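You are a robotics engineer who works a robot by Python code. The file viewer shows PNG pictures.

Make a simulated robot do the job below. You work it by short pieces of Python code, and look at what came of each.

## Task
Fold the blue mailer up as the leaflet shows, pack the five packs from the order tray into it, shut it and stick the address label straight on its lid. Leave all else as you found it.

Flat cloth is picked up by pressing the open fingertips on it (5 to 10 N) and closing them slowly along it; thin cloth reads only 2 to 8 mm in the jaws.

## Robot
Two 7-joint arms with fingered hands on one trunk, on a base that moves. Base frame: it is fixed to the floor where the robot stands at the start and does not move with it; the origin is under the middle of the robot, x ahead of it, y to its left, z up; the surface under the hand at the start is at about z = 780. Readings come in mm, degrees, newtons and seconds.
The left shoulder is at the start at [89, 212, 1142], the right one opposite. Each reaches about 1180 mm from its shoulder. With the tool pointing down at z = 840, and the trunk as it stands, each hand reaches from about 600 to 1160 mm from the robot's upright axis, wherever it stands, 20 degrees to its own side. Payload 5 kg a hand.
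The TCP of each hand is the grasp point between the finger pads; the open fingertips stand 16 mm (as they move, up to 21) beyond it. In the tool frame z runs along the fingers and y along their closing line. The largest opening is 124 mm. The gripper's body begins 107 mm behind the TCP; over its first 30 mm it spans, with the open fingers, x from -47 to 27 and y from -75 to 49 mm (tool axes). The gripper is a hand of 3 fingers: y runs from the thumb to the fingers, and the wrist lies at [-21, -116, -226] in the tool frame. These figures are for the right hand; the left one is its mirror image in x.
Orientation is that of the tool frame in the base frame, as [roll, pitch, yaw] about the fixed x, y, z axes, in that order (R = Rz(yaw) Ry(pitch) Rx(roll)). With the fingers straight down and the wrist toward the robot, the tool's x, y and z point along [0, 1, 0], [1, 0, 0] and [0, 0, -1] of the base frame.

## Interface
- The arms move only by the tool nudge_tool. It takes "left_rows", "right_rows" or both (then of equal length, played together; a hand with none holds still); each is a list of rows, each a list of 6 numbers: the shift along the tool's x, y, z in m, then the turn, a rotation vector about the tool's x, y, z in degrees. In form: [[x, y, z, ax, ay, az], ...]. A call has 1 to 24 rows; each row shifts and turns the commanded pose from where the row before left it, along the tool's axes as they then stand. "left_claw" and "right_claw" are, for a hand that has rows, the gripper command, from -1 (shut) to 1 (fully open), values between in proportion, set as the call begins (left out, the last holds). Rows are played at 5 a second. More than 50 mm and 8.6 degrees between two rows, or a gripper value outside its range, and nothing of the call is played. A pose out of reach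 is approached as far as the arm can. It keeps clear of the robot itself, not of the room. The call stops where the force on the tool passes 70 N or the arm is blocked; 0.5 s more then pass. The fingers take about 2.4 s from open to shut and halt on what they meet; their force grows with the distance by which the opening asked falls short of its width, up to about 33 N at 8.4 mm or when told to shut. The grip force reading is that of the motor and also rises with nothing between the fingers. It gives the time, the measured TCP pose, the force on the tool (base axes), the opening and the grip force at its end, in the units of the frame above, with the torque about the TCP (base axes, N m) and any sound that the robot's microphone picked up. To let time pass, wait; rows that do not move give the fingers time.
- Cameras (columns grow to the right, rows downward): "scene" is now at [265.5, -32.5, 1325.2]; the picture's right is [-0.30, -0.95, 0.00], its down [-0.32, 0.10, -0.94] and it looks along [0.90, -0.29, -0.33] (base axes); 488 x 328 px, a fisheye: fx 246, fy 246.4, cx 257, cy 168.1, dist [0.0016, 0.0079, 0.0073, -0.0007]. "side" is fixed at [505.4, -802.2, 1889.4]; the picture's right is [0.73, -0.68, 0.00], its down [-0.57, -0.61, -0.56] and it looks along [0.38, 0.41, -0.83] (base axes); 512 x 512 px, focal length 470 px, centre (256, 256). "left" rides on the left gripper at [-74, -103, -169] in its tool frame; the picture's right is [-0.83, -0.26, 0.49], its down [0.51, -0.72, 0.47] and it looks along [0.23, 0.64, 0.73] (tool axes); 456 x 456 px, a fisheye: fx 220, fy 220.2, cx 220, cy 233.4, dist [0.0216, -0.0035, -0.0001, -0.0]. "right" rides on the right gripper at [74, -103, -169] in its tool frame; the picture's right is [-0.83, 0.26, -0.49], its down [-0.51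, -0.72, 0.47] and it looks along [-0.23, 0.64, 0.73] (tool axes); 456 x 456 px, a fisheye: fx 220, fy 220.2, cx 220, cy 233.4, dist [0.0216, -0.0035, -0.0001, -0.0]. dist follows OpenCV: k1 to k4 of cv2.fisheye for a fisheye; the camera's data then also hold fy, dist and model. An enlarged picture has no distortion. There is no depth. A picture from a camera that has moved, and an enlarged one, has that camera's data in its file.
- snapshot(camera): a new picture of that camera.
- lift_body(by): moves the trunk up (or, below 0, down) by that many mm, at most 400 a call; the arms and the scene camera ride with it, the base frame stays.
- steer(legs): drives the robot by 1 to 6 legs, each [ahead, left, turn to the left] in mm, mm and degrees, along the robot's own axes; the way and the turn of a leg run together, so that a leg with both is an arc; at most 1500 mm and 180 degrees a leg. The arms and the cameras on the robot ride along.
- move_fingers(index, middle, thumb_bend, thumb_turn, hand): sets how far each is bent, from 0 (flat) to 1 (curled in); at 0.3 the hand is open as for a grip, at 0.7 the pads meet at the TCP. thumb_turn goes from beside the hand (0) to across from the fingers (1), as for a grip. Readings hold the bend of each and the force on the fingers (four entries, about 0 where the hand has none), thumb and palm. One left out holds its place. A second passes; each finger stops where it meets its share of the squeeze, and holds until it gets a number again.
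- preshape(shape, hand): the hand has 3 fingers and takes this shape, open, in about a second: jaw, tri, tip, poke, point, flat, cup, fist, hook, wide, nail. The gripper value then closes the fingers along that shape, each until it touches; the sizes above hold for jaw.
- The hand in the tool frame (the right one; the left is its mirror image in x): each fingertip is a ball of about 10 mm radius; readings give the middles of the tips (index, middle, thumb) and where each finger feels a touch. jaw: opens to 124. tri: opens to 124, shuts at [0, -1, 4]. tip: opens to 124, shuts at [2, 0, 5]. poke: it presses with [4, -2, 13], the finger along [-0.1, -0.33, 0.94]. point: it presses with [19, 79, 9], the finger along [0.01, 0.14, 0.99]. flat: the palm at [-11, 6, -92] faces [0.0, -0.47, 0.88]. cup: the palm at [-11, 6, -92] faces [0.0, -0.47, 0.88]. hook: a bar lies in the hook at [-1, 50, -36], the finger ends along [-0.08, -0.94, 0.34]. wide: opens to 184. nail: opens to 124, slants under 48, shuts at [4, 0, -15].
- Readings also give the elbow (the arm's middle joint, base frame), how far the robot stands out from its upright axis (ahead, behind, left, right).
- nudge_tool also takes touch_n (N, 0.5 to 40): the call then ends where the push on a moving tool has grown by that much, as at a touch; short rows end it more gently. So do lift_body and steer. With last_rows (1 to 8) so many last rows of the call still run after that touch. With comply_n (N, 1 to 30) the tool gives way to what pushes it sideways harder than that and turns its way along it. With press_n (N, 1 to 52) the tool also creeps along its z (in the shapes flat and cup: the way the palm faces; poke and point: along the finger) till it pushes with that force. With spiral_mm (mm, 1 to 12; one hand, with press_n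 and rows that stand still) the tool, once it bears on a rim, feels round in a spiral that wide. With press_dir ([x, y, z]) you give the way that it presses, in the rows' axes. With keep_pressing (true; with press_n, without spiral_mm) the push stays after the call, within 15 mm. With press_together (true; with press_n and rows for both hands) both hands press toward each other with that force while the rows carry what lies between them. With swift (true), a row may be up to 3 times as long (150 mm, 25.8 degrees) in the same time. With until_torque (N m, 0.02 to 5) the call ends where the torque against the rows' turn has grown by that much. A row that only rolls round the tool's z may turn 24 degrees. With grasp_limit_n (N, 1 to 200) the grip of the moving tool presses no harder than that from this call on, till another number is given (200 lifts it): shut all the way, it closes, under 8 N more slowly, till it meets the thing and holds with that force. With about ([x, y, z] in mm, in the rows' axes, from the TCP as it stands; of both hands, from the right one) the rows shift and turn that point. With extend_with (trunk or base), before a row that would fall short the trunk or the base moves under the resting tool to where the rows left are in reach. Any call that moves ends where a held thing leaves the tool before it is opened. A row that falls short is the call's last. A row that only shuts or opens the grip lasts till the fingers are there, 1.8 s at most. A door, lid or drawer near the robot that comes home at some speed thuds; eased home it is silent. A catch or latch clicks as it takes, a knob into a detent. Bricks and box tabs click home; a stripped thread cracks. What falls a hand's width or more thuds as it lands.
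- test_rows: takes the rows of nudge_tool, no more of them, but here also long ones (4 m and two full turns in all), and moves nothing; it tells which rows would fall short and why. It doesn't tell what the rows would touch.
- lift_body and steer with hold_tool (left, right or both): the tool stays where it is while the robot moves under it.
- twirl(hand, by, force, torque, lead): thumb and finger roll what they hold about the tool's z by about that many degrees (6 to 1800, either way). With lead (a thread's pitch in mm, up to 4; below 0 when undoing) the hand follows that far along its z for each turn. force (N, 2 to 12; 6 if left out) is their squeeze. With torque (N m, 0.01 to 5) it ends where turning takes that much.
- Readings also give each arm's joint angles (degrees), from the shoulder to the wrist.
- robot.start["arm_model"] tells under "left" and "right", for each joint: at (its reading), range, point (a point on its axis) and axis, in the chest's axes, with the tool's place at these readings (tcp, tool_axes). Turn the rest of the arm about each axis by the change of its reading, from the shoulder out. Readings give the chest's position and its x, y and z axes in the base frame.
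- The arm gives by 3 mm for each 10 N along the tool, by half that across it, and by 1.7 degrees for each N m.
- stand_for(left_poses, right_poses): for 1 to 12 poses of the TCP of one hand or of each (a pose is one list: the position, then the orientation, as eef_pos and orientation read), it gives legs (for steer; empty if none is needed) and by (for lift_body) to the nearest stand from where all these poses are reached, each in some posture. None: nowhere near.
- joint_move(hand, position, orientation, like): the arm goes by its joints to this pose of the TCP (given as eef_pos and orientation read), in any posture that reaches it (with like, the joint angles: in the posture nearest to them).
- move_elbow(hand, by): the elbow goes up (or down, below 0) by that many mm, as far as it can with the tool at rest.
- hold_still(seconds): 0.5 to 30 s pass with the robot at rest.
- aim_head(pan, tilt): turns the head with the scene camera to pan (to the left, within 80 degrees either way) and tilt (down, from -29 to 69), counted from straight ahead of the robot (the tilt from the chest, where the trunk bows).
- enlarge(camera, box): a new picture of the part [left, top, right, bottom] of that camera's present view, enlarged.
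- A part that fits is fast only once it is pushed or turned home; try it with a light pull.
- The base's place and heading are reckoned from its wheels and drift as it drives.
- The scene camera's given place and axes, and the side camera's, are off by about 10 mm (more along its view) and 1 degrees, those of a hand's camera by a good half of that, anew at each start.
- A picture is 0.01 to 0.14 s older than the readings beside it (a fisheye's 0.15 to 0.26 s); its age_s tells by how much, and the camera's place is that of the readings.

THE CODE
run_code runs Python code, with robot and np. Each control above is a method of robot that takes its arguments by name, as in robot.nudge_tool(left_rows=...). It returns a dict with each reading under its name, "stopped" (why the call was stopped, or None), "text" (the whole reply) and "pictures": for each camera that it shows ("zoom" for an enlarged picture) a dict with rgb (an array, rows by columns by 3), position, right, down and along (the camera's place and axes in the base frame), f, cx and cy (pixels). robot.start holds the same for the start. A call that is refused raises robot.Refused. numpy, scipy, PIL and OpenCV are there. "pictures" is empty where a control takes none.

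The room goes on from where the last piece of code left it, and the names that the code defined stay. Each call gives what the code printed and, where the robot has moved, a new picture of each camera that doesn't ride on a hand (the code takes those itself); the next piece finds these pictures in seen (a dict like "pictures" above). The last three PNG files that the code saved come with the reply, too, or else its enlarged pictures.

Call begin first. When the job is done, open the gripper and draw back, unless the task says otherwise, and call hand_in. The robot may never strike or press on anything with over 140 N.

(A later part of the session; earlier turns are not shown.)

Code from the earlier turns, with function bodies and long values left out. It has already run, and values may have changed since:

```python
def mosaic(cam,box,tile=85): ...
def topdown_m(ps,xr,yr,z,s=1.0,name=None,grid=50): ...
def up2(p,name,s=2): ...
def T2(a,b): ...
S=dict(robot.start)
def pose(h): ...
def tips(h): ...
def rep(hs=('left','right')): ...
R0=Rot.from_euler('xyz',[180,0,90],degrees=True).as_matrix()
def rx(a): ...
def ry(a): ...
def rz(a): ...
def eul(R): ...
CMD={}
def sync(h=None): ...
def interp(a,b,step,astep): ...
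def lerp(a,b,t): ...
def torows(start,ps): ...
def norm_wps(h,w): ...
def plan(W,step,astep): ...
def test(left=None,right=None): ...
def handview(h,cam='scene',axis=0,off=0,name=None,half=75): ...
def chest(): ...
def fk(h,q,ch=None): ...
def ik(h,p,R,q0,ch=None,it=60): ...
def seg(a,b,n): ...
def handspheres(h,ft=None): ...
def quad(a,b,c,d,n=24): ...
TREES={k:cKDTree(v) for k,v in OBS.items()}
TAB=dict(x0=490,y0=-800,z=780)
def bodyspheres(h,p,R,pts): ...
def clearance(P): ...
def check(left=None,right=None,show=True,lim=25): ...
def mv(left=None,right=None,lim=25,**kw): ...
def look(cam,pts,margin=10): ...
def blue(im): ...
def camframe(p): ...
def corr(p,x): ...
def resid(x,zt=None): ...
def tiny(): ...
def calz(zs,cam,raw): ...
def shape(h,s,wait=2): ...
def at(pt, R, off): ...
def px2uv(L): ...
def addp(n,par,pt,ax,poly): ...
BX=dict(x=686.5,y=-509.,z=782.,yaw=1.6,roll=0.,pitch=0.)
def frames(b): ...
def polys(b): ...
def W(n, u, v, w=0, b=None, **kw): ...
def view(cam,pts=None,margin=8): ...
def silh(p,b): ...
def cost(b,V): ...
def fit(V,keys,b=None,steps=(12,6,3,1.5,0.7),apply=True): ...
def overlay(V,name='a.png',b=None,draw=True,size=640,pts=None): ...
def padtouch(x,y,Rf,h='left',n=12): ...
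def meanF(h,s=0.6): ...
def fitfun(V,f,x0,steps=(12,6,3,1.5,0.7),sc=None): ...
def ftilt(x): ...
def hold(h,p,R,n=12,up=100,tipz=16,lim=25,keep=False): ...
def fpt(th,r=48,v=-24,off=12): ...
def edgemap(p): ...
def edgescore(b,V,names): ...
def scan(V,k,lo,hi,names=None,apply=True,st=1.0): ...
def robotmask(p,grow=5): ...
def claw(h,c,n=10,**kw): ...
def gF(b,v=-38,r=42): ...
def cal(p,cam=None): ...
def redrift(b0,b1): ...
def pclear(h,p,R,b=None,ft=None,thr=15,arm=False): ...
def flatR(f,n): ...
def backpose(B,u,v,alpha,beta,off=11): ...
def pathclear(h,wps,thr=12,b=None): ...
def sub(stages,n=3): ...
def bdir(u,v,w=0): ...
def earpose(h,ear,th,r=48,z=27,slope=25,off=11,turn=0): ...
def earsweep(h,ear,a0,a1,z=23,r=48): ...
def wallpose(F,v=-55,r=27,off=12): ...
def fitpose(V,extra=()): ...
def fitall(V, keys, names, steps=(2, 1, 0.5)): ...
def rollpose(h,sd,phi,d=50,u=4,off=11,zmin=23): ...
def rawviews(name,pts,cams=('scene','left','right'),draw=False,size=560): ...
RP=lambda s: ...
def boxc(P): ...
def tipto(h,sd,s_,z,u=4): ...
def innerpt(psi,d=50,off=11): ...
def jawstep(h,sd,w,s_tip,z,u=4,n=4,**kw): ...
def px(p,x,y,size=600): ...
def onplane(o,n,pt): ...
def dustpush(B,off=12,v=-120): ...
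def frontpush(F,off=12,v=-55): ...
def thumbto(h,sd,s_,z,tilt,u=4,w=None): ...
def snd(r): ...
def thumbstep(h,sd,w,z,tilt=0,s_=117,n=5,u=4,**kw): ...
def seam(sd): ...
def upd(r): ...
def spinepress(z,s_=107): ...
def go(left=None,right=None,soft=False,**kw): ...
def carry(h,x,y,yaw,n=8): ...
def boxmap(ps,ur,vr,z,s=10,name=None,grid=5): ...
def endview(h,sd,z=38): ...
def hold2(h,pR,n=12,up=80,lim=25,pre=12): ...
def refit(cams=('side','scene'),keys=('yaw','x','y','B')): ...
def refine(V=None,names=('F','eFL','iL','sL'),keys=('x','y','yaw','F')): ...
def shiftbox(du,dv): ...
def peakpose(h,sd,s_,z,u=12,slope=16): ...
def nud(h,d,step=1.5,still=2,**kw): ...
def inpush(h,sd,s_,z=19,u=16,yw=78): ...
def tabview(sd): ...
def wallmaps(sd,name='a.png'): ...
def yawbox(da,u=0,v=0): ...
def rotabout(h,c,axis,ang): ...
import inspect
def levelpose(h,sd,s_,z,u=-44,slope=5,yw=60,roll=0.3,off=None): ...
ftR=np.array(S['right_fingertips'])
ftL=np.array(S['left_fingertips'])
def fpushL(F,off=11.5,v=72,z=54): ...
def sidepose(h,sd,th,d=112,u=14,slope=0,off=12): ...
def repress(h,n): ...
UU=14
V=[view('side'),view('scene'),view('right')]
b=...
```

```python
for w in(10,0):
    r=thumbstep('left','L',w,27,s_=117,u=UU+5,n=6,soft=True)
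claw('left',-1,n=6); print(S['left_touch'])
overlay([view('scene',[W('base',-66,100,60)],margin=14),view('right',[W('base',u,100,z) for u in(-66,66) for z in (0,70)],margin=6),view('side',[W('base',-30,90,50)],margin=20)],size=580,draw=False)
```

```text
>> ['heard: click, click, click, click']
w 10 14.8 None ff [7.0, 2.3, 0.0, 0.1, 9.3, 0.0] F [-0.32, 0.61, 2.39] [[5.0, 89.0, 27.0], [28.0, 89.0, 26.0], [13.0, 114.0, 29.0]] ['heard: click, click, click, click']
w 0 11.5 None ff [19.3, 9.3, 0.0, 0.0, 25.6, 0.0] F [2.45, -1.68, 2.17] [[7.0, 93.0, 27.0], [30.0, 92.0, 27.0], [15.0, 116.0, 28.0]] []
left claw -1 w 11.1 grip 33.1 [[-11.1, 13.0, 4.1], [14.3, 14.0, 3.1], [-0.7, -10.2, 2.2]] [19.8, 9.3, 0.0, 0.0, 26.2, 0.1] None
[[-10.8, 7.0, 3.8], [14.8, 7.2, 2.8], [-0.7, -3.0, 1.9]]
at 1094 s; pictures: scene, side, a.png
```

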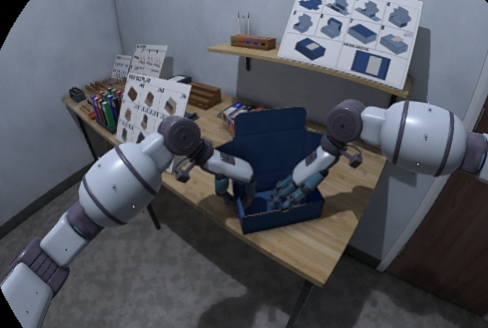

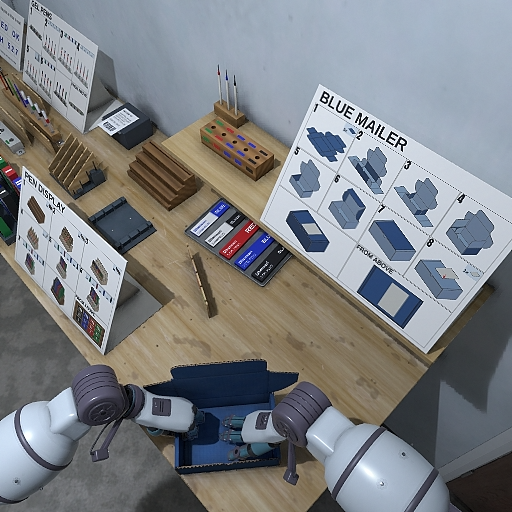

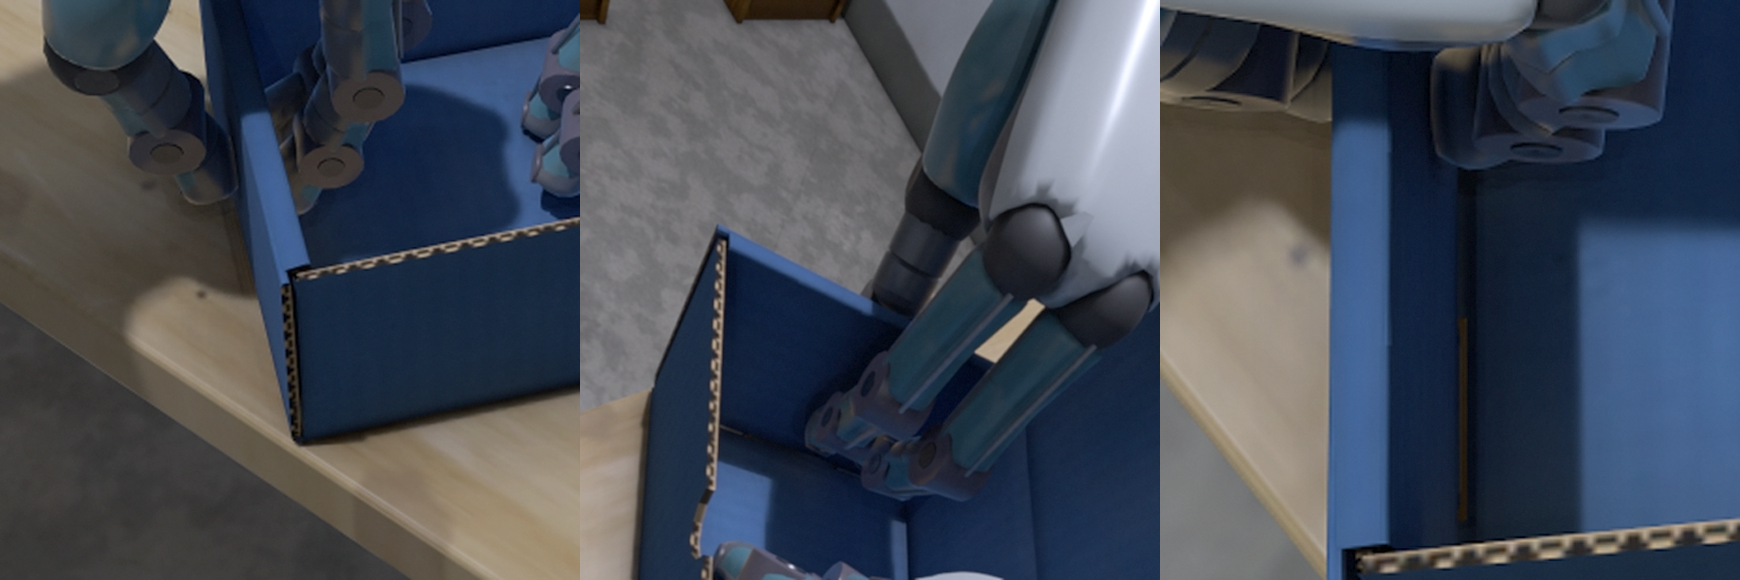

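```python
for w in (12,18,26,42):
    claw('left',-1+2*w/124,n=4)
mv(left=(CMD['left'][0]+[0,0,120],None),step=15,quiet=True,lim=10)
go(right=(CMD['right'][0]+[0,0,15],None),step=4,quiet=True); sync('right')
mv(right=(CMD['right'][0]+bdir(-10,-30,110),None),step=15,quiet=True,lim=10)
mv(left=(CMD['left'][0]+bdir(-20,90,10),None),right=(CMD['right'][0]+bdir(-20,-60,10),None),quiet=True)
BX.update(pL=90,iL=90,eFL=90,eBL=90)
V=refit(keys=('yaw','x','y','B'))
overlay(V,name='b.png',size=700)
overlay([view('side',[W('base',u,100,z) for u in(-66,66) for z in (0,70)],margin=6),view('right',[W('base',u,100,z) for u in(-66,66) for z in (0,70)],margin=6),view('left',[W('base',u,-100,z) for u in(-66,66) for z in (0,70)],margin=6)],size=580,draw=False)
```

```text
left claw -0.8064516129032258 w 12.2 grip 1.4 [[-9.4, 15.2, 4.0], [15.3, 15.6, 4.5], [-0.2, -13.2, 3.4]] [0.6, 0.0, 0.0, 0.0, 0.5, 0.0] None
left claw -0.7096774193548387 w 16.3 grip 0.1 [[-8.8, 18.2, 4.9], [15.1, 18.1, 5.0], [0.2, -19.2, 3.2]] [0.1, 0.1, 0.0, 0.0, 0.1, 0.1] None
left claw -0.5806451612903225 w 23.1 grip 0.1 [[-8.9, 23.0, 5.1], [15.0, 21.8, 4.9], [0.4, -24.7, 4.1]] [0.0, 0.0, 0.0, 0.0, 0.0, 0.0] None
left claw -0.32258064516129037 w 39.3 grip 0.1 [[-9.2, 31.2, 5.0], [15.1, 31.6, 4.8], [0.8, -32.0, 4.1]] [0.0, 0.0, 0.0, 0.0, 0.0, 0.0] None
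{'yaw': 52.1, 'x': 625.9, 'y': -565.1, 'B': 89.0}
at 1108 s; pictures: scene, side, b.png, a.png
```

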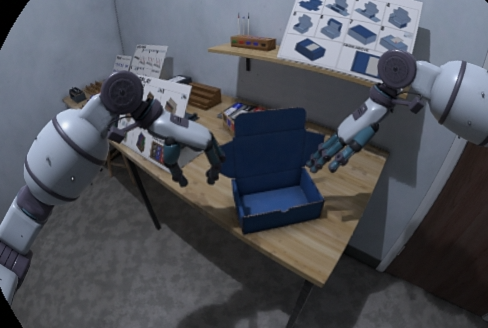

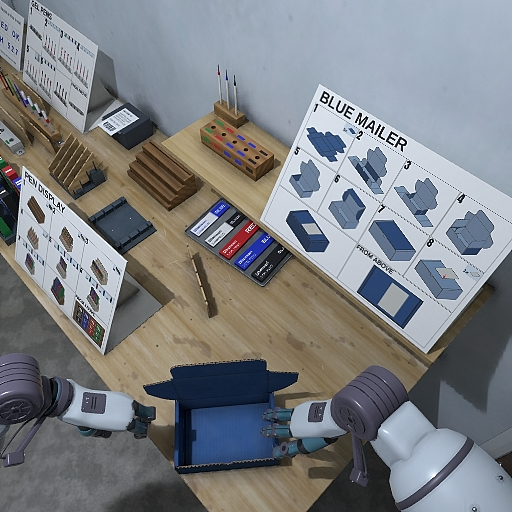

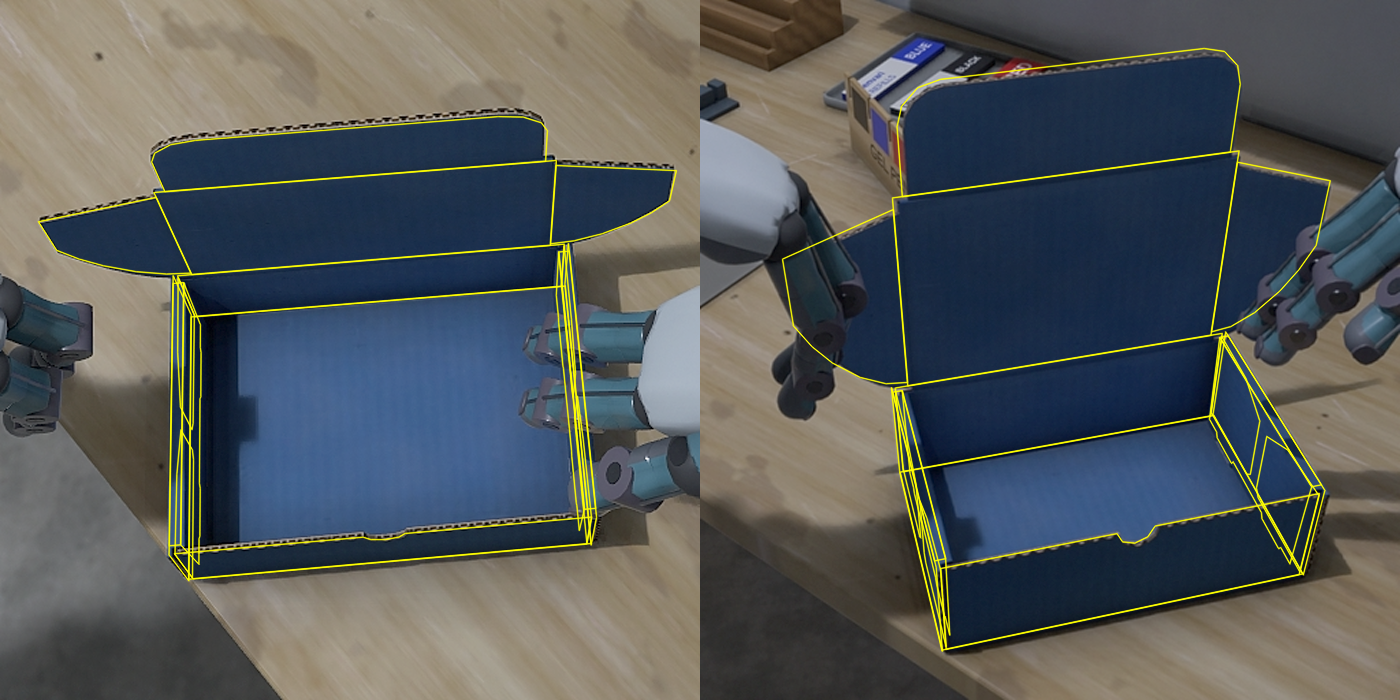

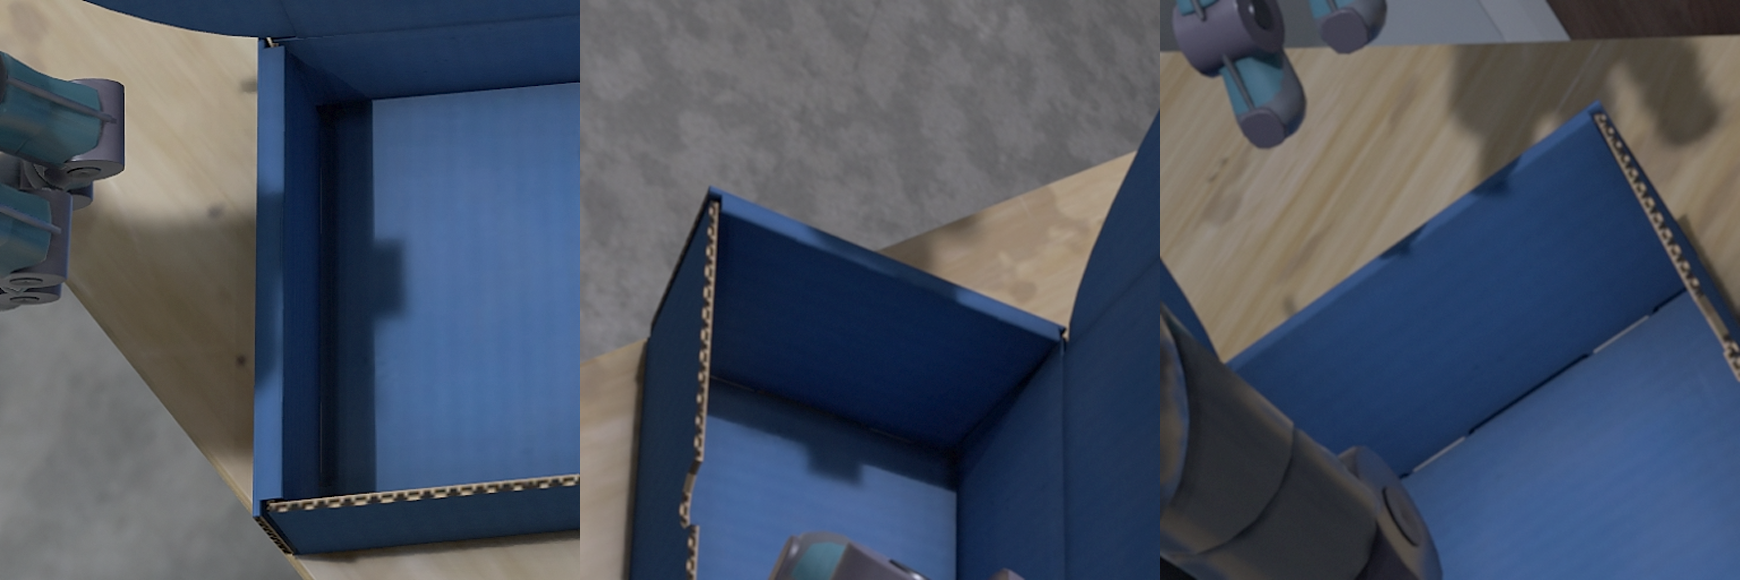

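```python
mv(right=(CMD['right'][0]+bdir(-30,-40,0),None),quiet=True)
Z=[view('scene',[W('base',-68,s*103,z) for z in(0,72)],margin=3) for s in(1,-1)]+[view('side',[W('base',u,-103,z) for u in(-68,68) for z in (0,70)],margin=3)]
overlay(Z,size=580,draw=False); overlay(Z,size=580,name='b.png')
```

```text
at 1109 s; pictures: scene, side, a.png, b.png
```

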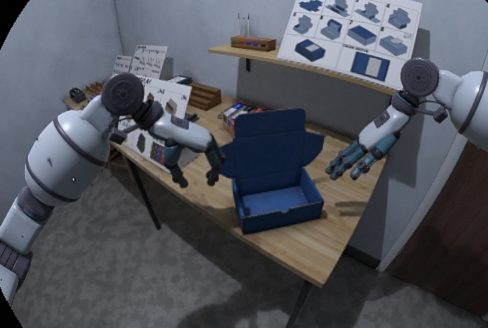

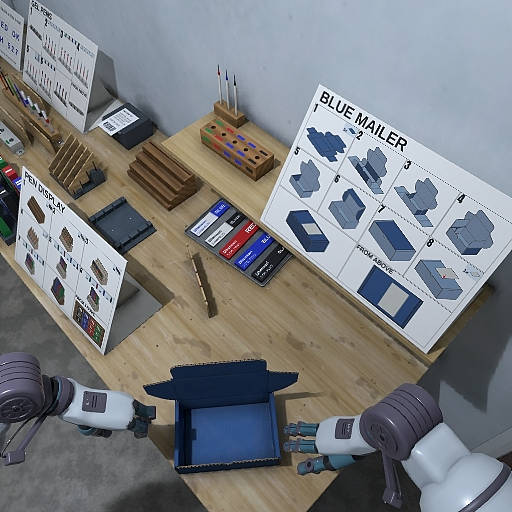

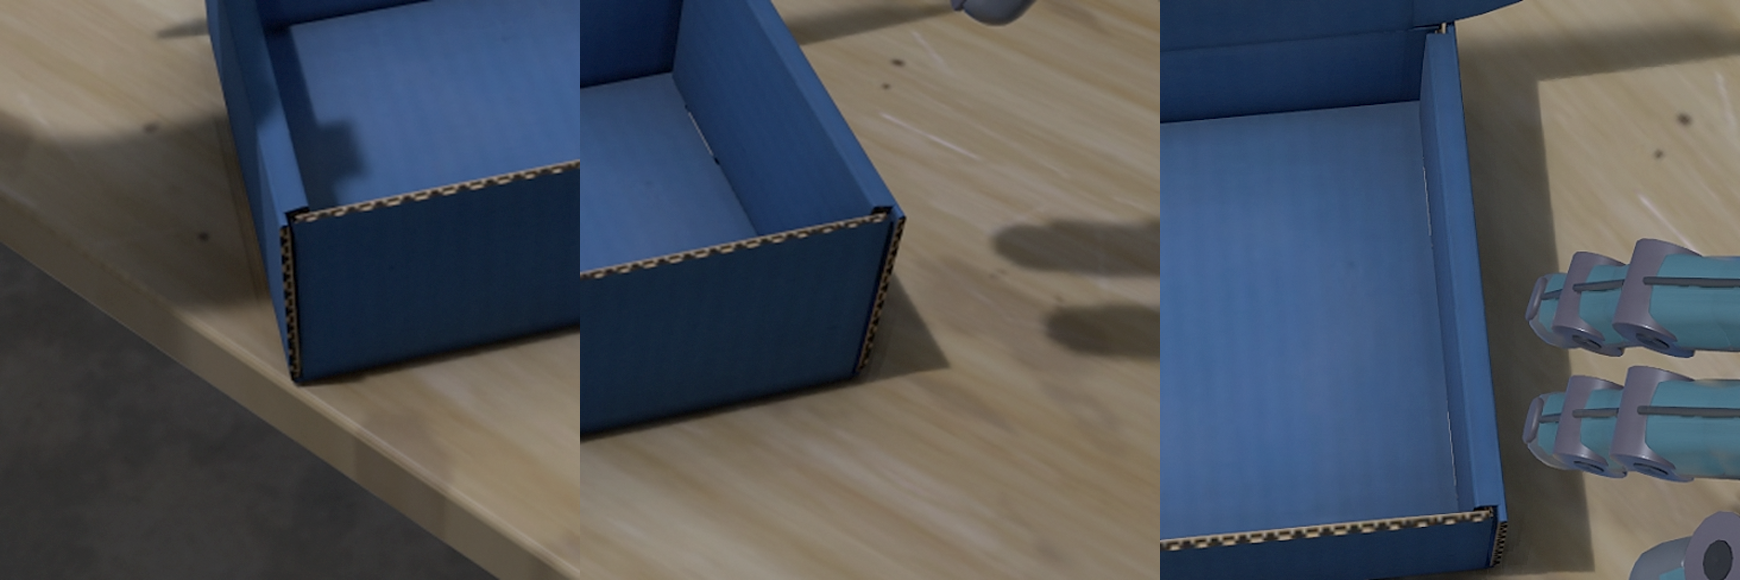

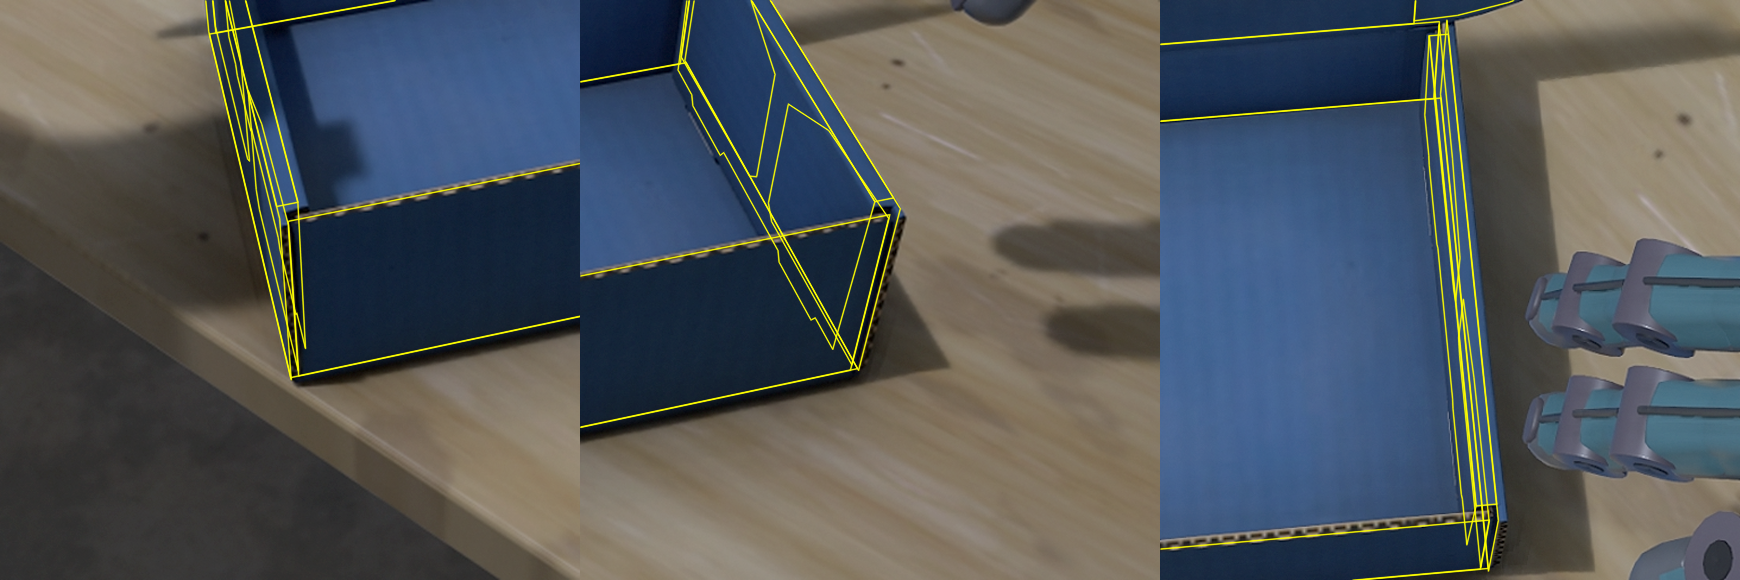

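```python
a=np.radians(14); f=bdir(0.35,0.94,0); f=f/np.linalg.norm(f)*np.cos(a)+np.array([0,0,-np.sin(a)])
side=np.cross(f,[0,0,1.0]); side/=np.linalg.norm(side)
Rp=flatR(f,np.array([0,0,-1.0])-0.3*side)
p,_=at(W('base',0,-101,86),Rp,ftR[1]); print(boxc(p+ftR@Rp.T).round(0),pclear('right',p,Rp,thr=25))
mv(right=[(p+[0,0,45],Rp),(p,Rp)],quiet=True,step=15)
for i in range(8):
    r=nud('right',np.array([0,0,-2.5]))
    if S['right_mean force'][2]>12: break
Z1=view('scene',[W('base',-30,-103,z) for z in(0,72)],margin=3)
go(right=(p+[0,0,30],Rp),step=3,quiet=True)
Z2=view('scene',[W('base',-30,-103,z) for z in(0,72)],margin=3)
overlay([Z1,Z2,view('left',[W('base',u,-100,z) for u in(-66,66) for z in (0,70)],margin=3)],size=580,draw=False)
```

```text
[[ -31. -101.   98.]
 [   0. -101.   86.]
 [ -81. -139.  123.]] {'eBR:middle': 21, 'eFR:index': 23, 'eFR:middle': 23, 'sR:index': 16, 'sR:middle': 5, 'pR:index': 16, 'pR:middle': 4, 'iR:index': 16, 'iR:middle': 4}
check: every row is in reach {('right', 'shelf'): (4, 'wrist')} 
Traceback (most recent call last):
  File "code140", line 5, in <module>
    mv(right=[(p+[0,0,45],Rp),(p,Rp)],quiet=True,step=15)
    ~~^^^^^^^^^^^^^^^^^^^^^^^^^^^^^^^^^^^^^^^^^^^^^^^^^^^
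  File "code16", line 58, in mv
    if not check(left,right,show=False,lim=lim): raise RuntimeError('check failed')
                                                 ^^^^^^^^^^^^^^^^^^^^^^^^^^^^^^^^^^
RuntimeError: check failed
at 1109 s; pictures: scene, side
```

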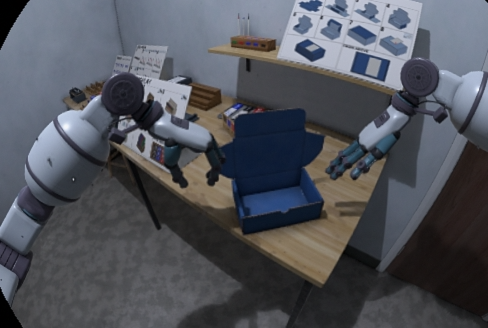

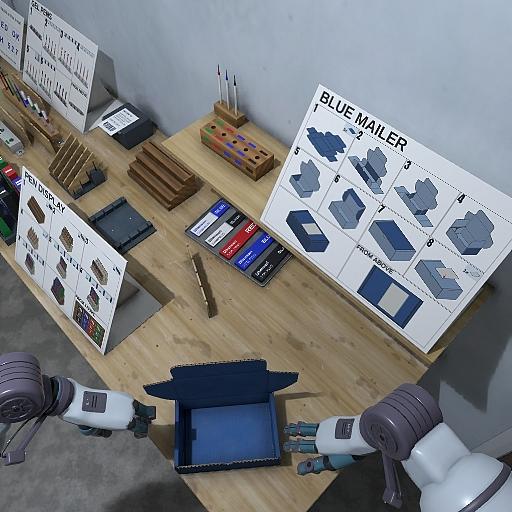

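```python
a=np.radians(12); f=bdir(0.75,0.66,0); f=f/np.linalg.norm(f)*np.cos(a)+np.array([0,0,-np.sin(a)])
side=np.cross(f,[0,0,1.0]); side/=np.linalg.norm(side)
Rp=flatR(f,np.array([0,0,-1.0])-0.3*side)
p,_=at(W('base',0,-101,86),Rp,ftR[1]); print(boxc(p+ftR@Rp.T).round(0),pclear('right',p,Rp,thr=25))
print(check(right=[(p+[0,0,45],Rp),(p,Rp)]))
mv(right=[(p+[0,0,45],Rp),(p,Rp)],quiet=True,step=15)
for i in range(8):
    r=nud('right',np.array([0,0,-2.5]))
    if S['right_mean force'][2]>12: break
Z1=view('scene',[W('base',-30,-103,z) for z in(0,72)],margin=3)
go(right=(p+[0,0,30],Rp),step=3,quiet=True)
Z2=view('scene',[W('base',-30,-103,z) for z in(0,72)],margin=3)
overlay([Z1,Z2,view('left',[W('base',u,-100,z) for u in(-66,66) for z in (0,70)],margin=3)],size=580,draw=False)
```

```text
[[ -28.  -87.   98.]
 [   0. -101.   86.]
 [ -90.  -97.  121.]] {'eBR:middle': 21, 'eFR:middle': 23, 'sR:index': 22, 'sR:middle': 5, 'pR:index': 19, 'pR:middle': 4, 'iR:index': 19, 'iR:middle': 4}
check: every row is in reach {('right', 'shelf'): (76, 'wrist')} {'right': (array([ 96.,  74., -84., 112., 117., -29., -30.]), 0, array([  634., -1331.,  1109.]))}
True
right F(box) [ 0.1 -0.6  0.2] ff [0.0, 0.2, 0.0, 0.0, 0.0, 0.1] tip [   1.  -102.8   83. ] None None
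right F(box) [-0.5 -0.3  1.1] ff [0.0, 1.7, 0.1, 0.0, 0.0, 0.0] tip [   0.2 -102.4   82.2] [None, [-17.0, 129.7, -16.9], None] None
right F(box) [-0.4 -0.8  3.2] ff [0.0, 3.5, 0.0, 0.0, 0.0, 0.1] tip [   0.9 -103.    80.4] [None, [-16.1, 130.7, -17.1], None] None
right F(box) [-0.1 -0.6  5.2] ff [0.0, 5.3, 0.0, 0.0, 0.1, 0.0] tip [   2.6 -102.2   80.6] [None, [-16.0, 130.7, -17.0], None] None
right F(box) [-0.4 -0.2  7.2] ff [0.1, 6.4, 0.1, 0.0, 0.0, 0.0] tip [   1.7 -101.6   80.7] [None, [-16.5, 130.5, -18.1], None] None
>> ['heard: click, click']
right F(box) [-0.1 -0.4  8.4] ff [0.0, 9.0, 0.0, 0.1, 0.1, 0.0] tip [   1.2 -102.7   79.4] [None, [-16.2, 131.5, -17.8], None] None
>> ['heard: click, click']
right F(box) [-0.  -0.  10.8] ff [0.0, 10.3, 0.0, 0.0, 0.1, 0.1] tip [   1.7 -102.2   78.6] [None, [-16.0, 129.6, -17.9], None] None
right F(box) [-0.2 -0.3 12.3] ff [0.0, 12.2, 0.1, 0.0, 0.0, 0.1] tip [   2.2 -102.    79.5] [None, [-16.2, 129.5, -18.0], None] None
at 1125 s; pictures: scene, side, a.png
```

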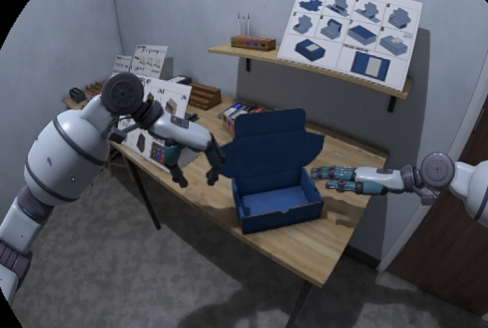

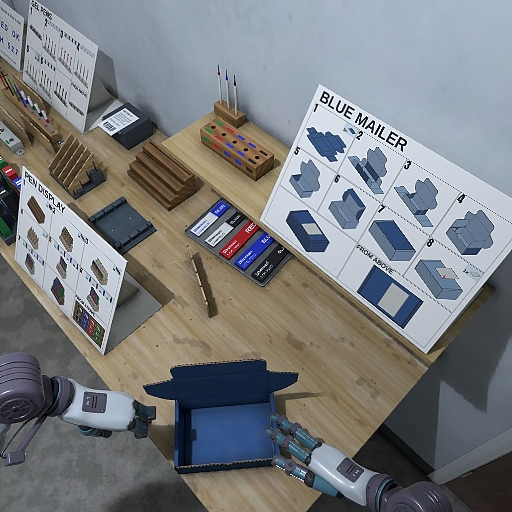

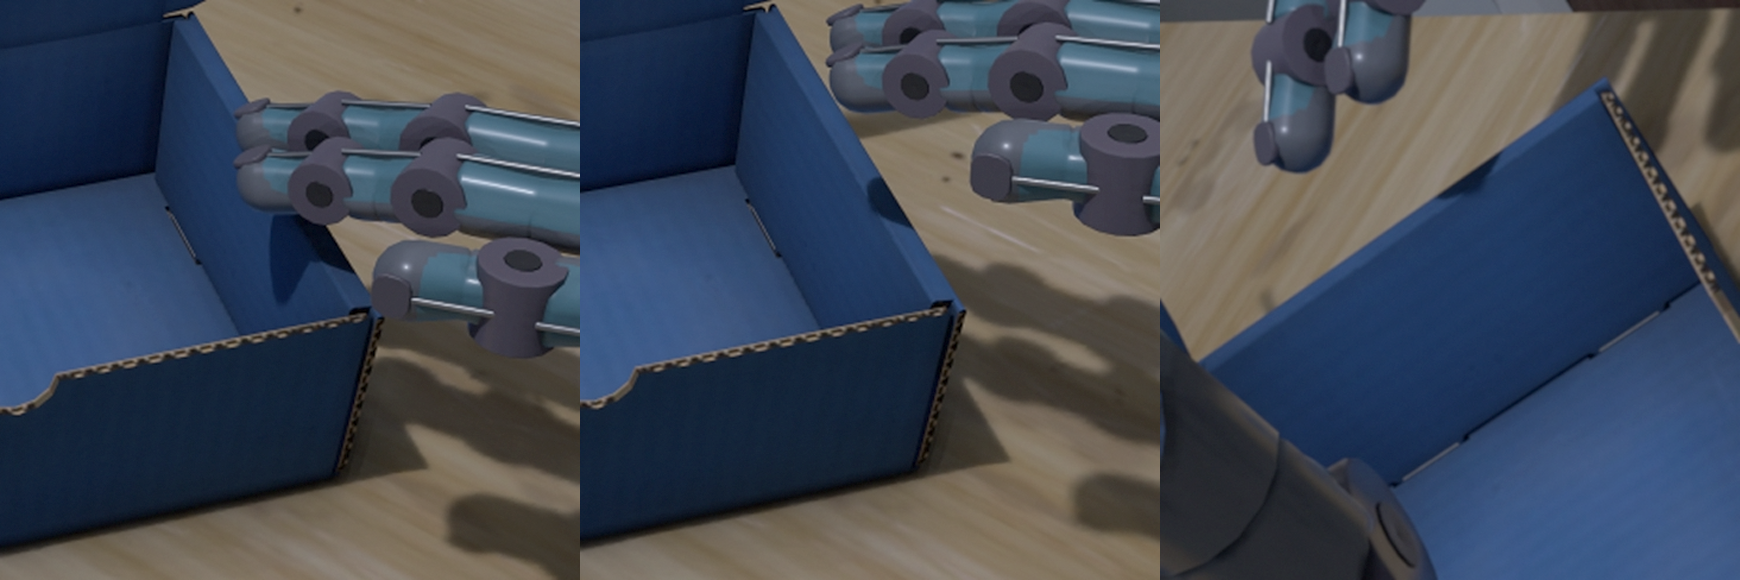

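```python
mv(right=(CMD['right'][0]+bdir(-40,-60,40),None),quiet=True)
shape('left','flat')
a=np.radians(12); f=bdir(0.6,-0.8,0); f=f/np.linalg.norm(f)*np.cos(a)+np.array([0,0,-np.sin(a)])
side=np.cross(f,[0,0,1.0]); side/=np.linalg.norm(side)
Rp=flatR(f,np.array([0,0,-1.0])+0.3*side)
p,_=at(W('base',0,101,86),Rp,ftL[1]); print(boxc(p+ftL@Rp.T).round(0),pclear('left',p,Rp,thr=25), boxc(tips('left')).round(0))
mv(left=[(p+[0,0,45],Rp),(p,Rp)],quiet=True,step=15)
for i in range(9):
    r=nud('left',np.array([0,0,-2.5]))
    if S['left_mean force'][2]>13: break
Z1=view('scene',[W('base',-30,103,z) for z in(0,72)],margin=3)
go(left=(p+[0,0,30],Rp),step=3,quiet=True)
mv(left=(p+bdir(-30,70,60),Rp),quiet=True)
Z2=view('side',[W('base',u,103,z) for z in(0,72) for u in(-60,60)],margin=3)
overlay([Z1,Z2,view('right',[W('base',u,100,z) for u in(-66,66) for z in (0,70)],margin=3)],size=580,draw=False)
```

```text
left flat [[-15.4, 117.7, -29.3], [14.5, 131.1, -24.4], [-51.5, 68.9, -58.1]]
[[-30.  92.  98.]
 [ -0. 101.  86.]
 [-89. 115. 120.]] {'eBL:middle': 21, 'eFL:index': 22, 'eFL:middle': 23, 'sL:index': 17, 'sL:middle': 5, 'pL:index': 15, 'pL:middle': 4, 'iL:index': 15, 'iL:middle': 4} [[-20.  81. 188.]
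 [ 10.  68. 183.]
 [-57. 129. 217.]]
left F(box) [0.2 0.2 0.4] ff [0.0, 0.4, 0.0, 0.1, 0.0, 0.0] tip [ -1.7 101.3  83.4] [None, [18.6, 128.0, -15.8], None] None
left F(box) [0.8 0.  1. ] ff [0.1, 1.5, 0.0, 0.0, 0.0, 0.0] tip [ -1.2 101.6  82.6] [None, [17.9, 128.5, -16.7], None] None
left F(box) [-0.6  0.   2.7] ff [0.1, 2.9, 0.0, 0.0, 0.0, 0.0] tip [  0.1 102.2  80.1] [None, [17.9, 128.8, -17.3], None] None
left F(box) [ 0.1 -0.3  4.2] ff [0.0, 4.4, 0.0, 0.1, 0.0, 0.1] tip [ -1.  103.   80.9] [None, [17.4, 128.4, -19.2], None] None
left F(box) [-0.2 -0.5  6.5] ff [0.0, 6.9, 0.1, 0.0, 0.1, 0.1] tip [ -1.6 101.6  80.4] [None, [17.6, 129.9, -18.5], None] None
left F(box) [-0.2 -0.   8.9] ff [0.1, 8.7, 0.0, 0.1, 0.0, 0.0] tip [  0.3 102.7  79.1] [None, [17.3, 129.0, -19.5], None] None
left F(box) [ 0.2 -1.  10.6] ff [0.0, 10.1, 0.0, 0.1, 0.0, 0.0] tip [ -1.6 102.1  77.1] [None, [17.5, 127.2, -19.2], None] None
left F(box) [ 0.7 -1.3 12.5] ff [0.1, 11.5, 0.0, 0.1, 0.0, 0.1] tip [ -2.7 101.1  78.8] [None, [17.7, 127.7, -20.4], None] None
left F(box) [-0.8 -0.8 13.8] ff [0.0, 13.5, 0.0, 0.0, 0.0, 0.0] tip [ -1.7 100.2  79. ] [None, [18.2, 128.1, -19.1], None] None
at 1147 s; pictures: scene, side, a.png
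```

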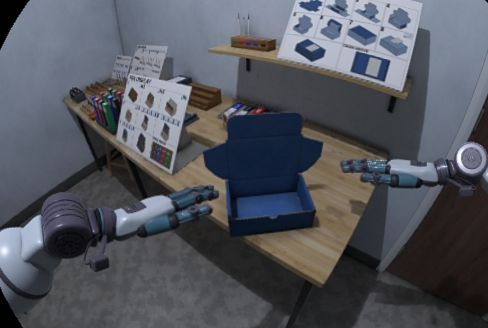

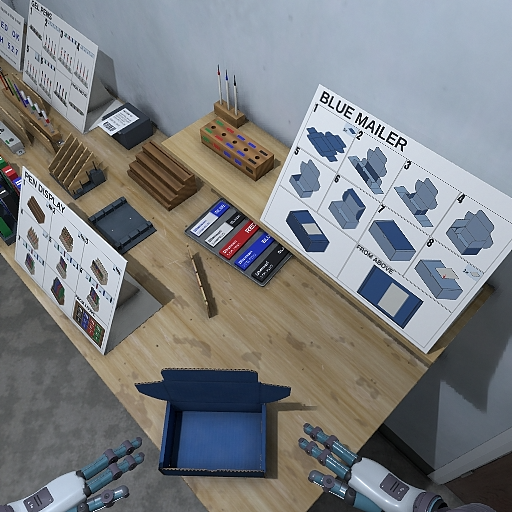

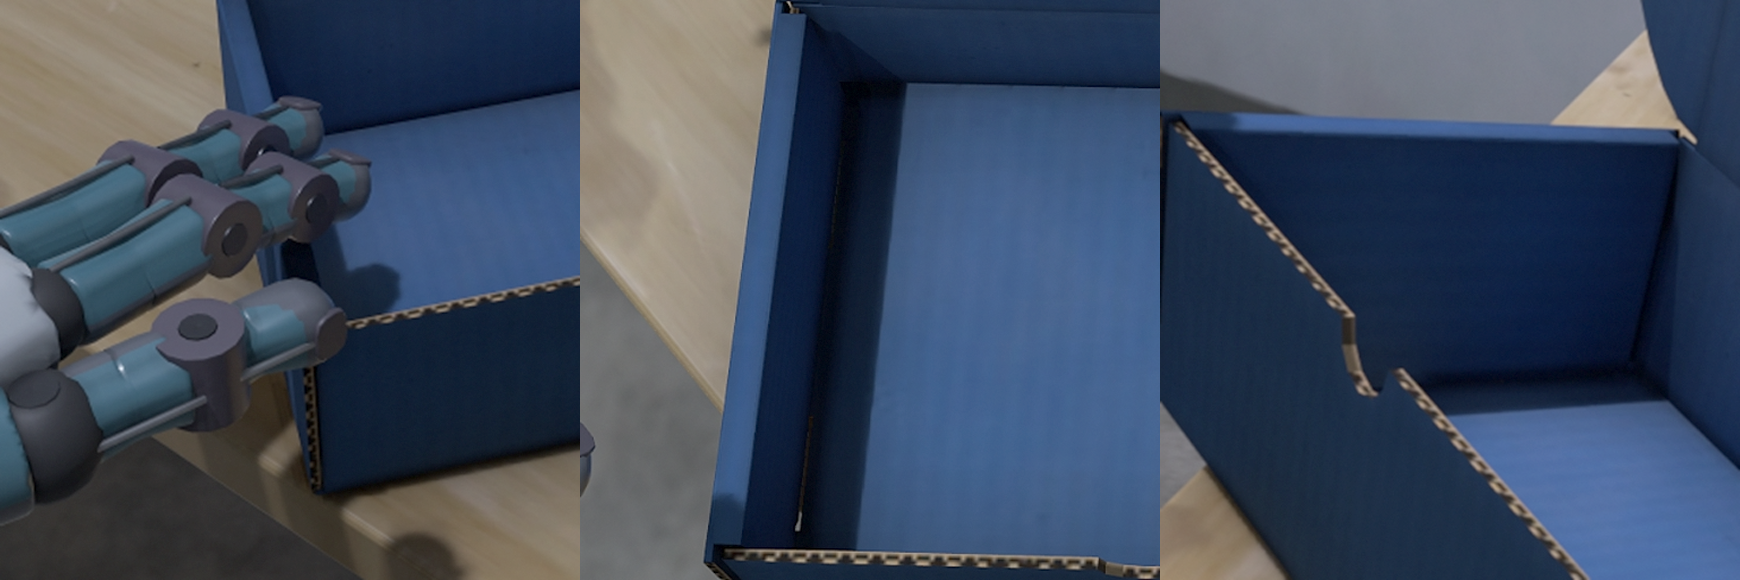

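```python
rep()
V=[view('side'),view('scene')]
x,b=fitfun(V,lambda x:dict(BX,x=x[0],y=x[1],yaw=x[2]),[BX['x']-15,BX['y']+10,BX['yaw']-6],steps=(12,6,3,1.5,0.7),sc=[1,1,0.3]); BX.update(b)
V=refit(); overlay(V,name='b.png',size=700)
ps=[cal(dict(p,cam='side')) for p in mosaic('side',[170,185,310,325],tile=75)]
topdown_m(ps,(760,1150),(-400,20),793,s=2.6,name='a.png',grid=20); print(list(TREES),TAB)
```

```text
t 1147.2 stopped: None []
  left pos [ 353.5 -519.6  876.2] ori [164.6  16.4  92.8] F [-1.5 -0.4 -1.2] T [0.0, -0.03, -0.01] w 119.1 ff [0.0, 0.1, 0.1, 0.1, 0.0, 0.0] elbow [-247.3 -386.6  959.2] q [ 45.3  63.  -24.1 137.7  61.6 -49.6  25.6]
  right pos [ 702.1 -813.9  885.3] ori [164.5 -17.  179.8] F [0.  0.2 0.4] T [0.03, -0.02, -0.02] w 0.0 ff [0.0, 0.0, 0.0, 0.0, 0.0, 0.0] elbow [  602.8 -1385.1  1142.1] q [ 98.   82.7 -79.3 113.2 125.6 -38.  -35.1]
{'yaw': 46.2, 'x': 600.5, 'y': -559.0, 'B': 89.1}
['board', 'shelf', 'divider', 'wall'] {'x0': 496, 'y0': -790, 'z': 781}
at 1147 s; pictures: b.png, a.png
```

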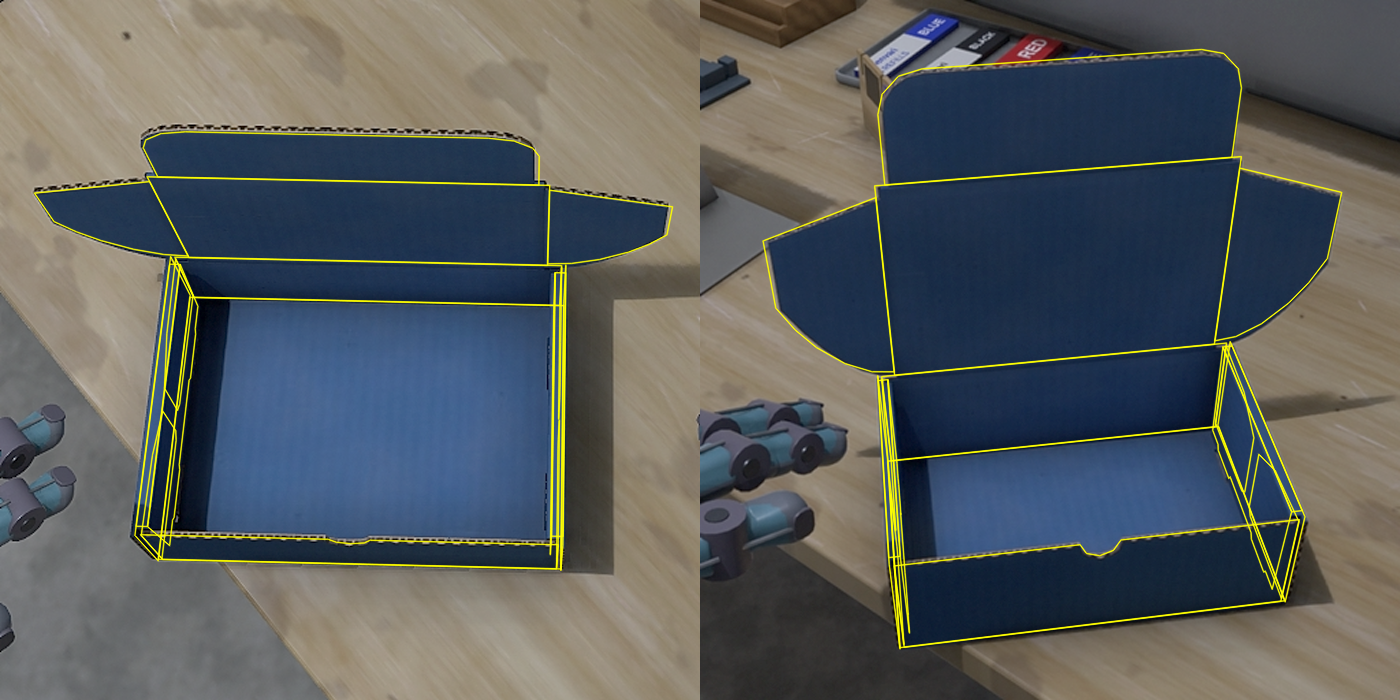

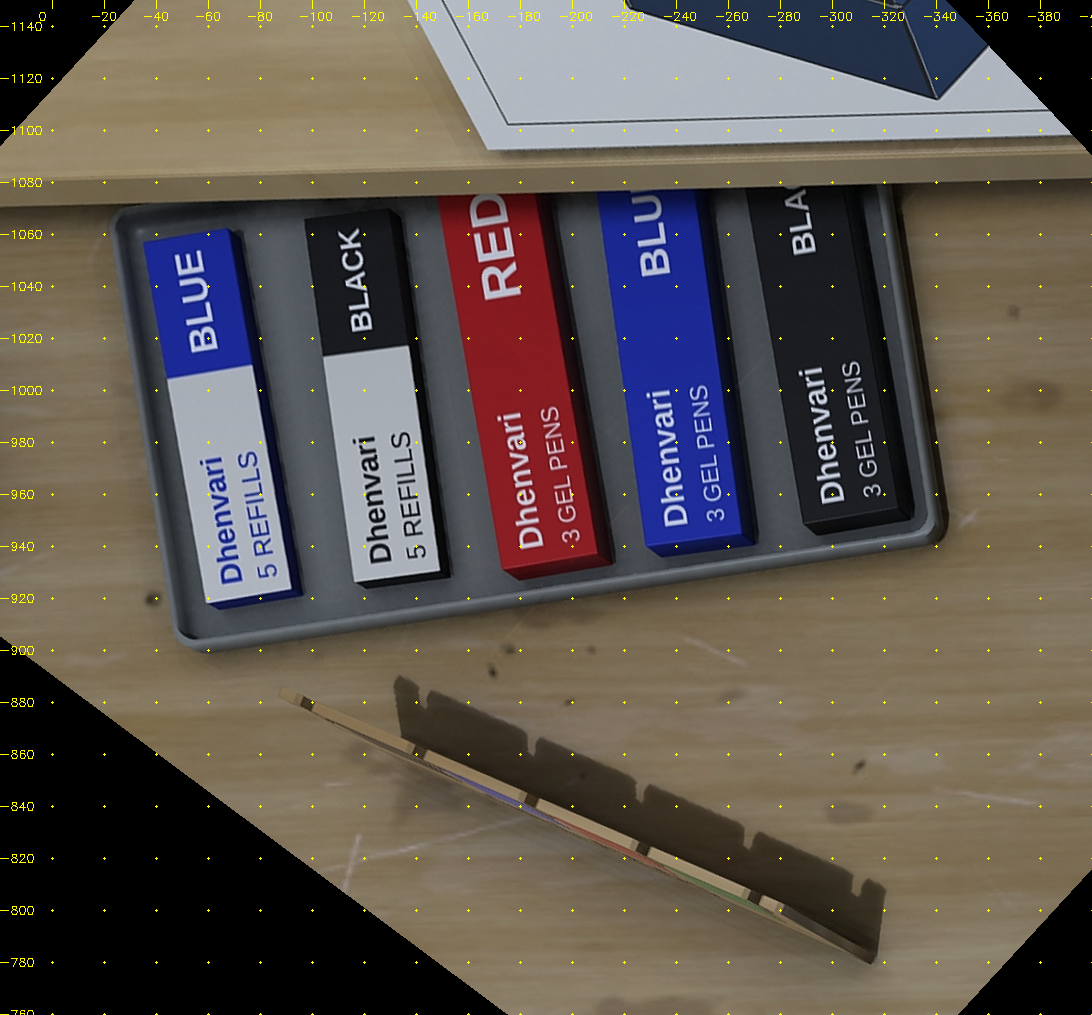

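```python
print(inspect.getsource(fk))
def chestrel():
    x,y,th=S['robot x, y, heading']; A=np.array(S['chest axes']).T
    return rz(-th)@(np.array(S['chest position'])-[x,y,0]), np.degrees(np.arcsin(-A[2,0]))
print(chestrel())
mv(left=(CMD['left'][0]+bdir(-60,60,60),None),right=(CMD['right'][0]+bdir(-60,-30,30),None),quiet=True)
for i in range(2):
    upd(robot.lift_body(by=70)); print(chestrel(),S['trunk travel left (down, up)'])
sync(); rep()
for k,t in TREES.items(): print(k,t.data.min(0),t.data.max(0))
```

```text
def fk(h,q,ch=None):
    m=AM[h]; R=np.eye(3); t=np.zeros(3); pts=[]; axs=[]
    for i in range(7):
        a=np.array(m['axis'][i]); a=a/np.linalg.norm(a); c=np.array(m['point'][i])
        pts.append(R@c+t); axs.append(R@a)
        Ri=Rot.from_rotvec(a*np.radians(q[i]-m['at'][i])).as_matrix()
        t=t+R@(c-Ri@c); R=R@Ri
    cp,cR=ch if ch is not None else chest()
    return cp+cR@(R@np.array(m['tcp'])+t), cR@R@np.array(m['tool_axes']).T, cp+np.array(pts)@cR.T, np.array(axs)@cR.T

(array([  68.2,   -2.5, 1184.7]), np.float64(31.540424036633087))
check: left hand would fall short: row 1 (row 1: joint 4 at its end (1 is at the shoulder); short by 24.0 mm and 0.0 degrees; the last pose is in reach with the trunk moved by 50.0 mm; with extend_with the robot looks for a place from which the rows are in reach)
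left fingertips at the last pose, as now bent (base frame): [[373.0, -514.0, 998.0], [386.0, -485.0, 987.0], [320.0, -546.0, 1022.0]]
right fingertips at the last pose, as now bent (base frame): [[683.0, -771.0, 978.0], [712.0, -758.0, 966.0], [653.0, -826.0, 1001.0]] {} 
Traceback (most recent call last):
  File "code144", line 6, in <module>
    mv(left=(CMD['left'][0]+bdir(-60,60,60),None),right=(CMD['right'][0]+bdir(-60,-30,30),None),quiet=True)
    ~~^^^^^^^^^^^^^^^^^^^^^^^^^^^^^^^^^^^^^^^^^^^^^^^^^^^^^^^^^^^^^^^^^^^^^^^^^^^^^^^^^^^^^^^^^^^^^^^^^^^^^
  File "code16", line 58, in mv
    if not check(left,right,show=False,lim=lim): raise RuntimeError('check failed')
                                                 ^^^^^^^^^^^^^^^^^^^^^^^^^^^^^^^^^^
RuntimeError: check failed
at 1147 s; pictures: scene, side
```

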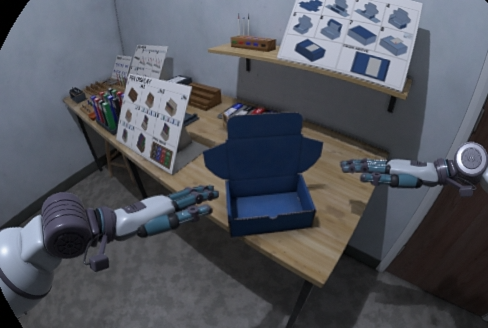

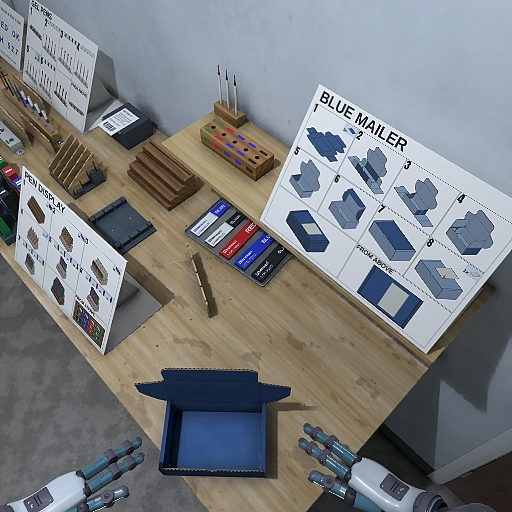

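```python
def rel(p,yaw=None,tilt=0):
    x,y,th=S['robot x, y, heading']; P=rz(th)@np.array(p,float)+[x,y,0]
    return P if yaw is None else (P,rz(th+yaw)@ry(tilt)@R0)
mv(left=[(CMD['left'][0]+bdir(0,110,40),None),rel((480,560,960),15,0),rel((230,700,960),55,0)],quiet=True)
mv(right=(CMD['right'][0]+bdir(-30,-40,40),None),quiet=True)
shape('left','jaw',0.5); shape('right','jaw',0.5)
for i in range(2):
    upd(robot.lift_body(by=70)); print(chestrel(),S['trunk travel left (down, up)'])
sync(); rep()
for k,t in TREES.items(): print(k,t.data.min(0),t.data.max(0))
```

```text
left jaw [[-7.7, 71.5, 3.3], [15.2, 72.7, 5.0], [-1.4, -72.6, 1.6]]
right jaw [[8.9, 72.1, 3.2], [-14.7, 72.5, 4.9], [0.5, -72.2, 1.7]]
(array([  54.7,   -1.8, 1252.9]), np.float64(26.77576795653425)) [-438.0, 125.0]
(array([  29.4,   -1.6, 1328.7]), np.float64(18.264250246586755)) [-508.0, 55.0]
t 1160.6 stopped: None []
  left pos [-253.1 -293.7 1100.6] ori [ 180.    -0.4 -174.5] F [-0.3 -0.7  0.8] T [-0.02, 0.04, 0.0] w 122.3 ff [0.1, 0.0, 0.0, 0.0, 0.0, 0.1] elbow [-460.9 -704.3 1589.9] q [ 61.6 143.5 -78.5 135.   56.1 -34.7  82.5]
  right pos [ 708.6 -863.  1063.4] ori [164.7 -16.9 179.9] F [-0.4  0.1 -0.1] T [-0.05, -0.01, -0.01] w 117.8 ff [0.0, 0.1, 0.0, 0.0, 0.0, 0.0] elbow [  550.4 -1410.5  1200. ] q [ 35.1  74.4 -16.5 109.  114.9 -55.5 -29. ]
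board [ 500. -218.  780.] [ 720.  210. 1048.]
shelf [ 885. -800. 1085.] [1140.  -27. 1380.]
divider [ 790. -318.  780.] [ 875. -130.  840.]
wall [ 1130. -1500.   780.] [1130.  600. 1500.]
at 1161 s; pictures: scene, side
```

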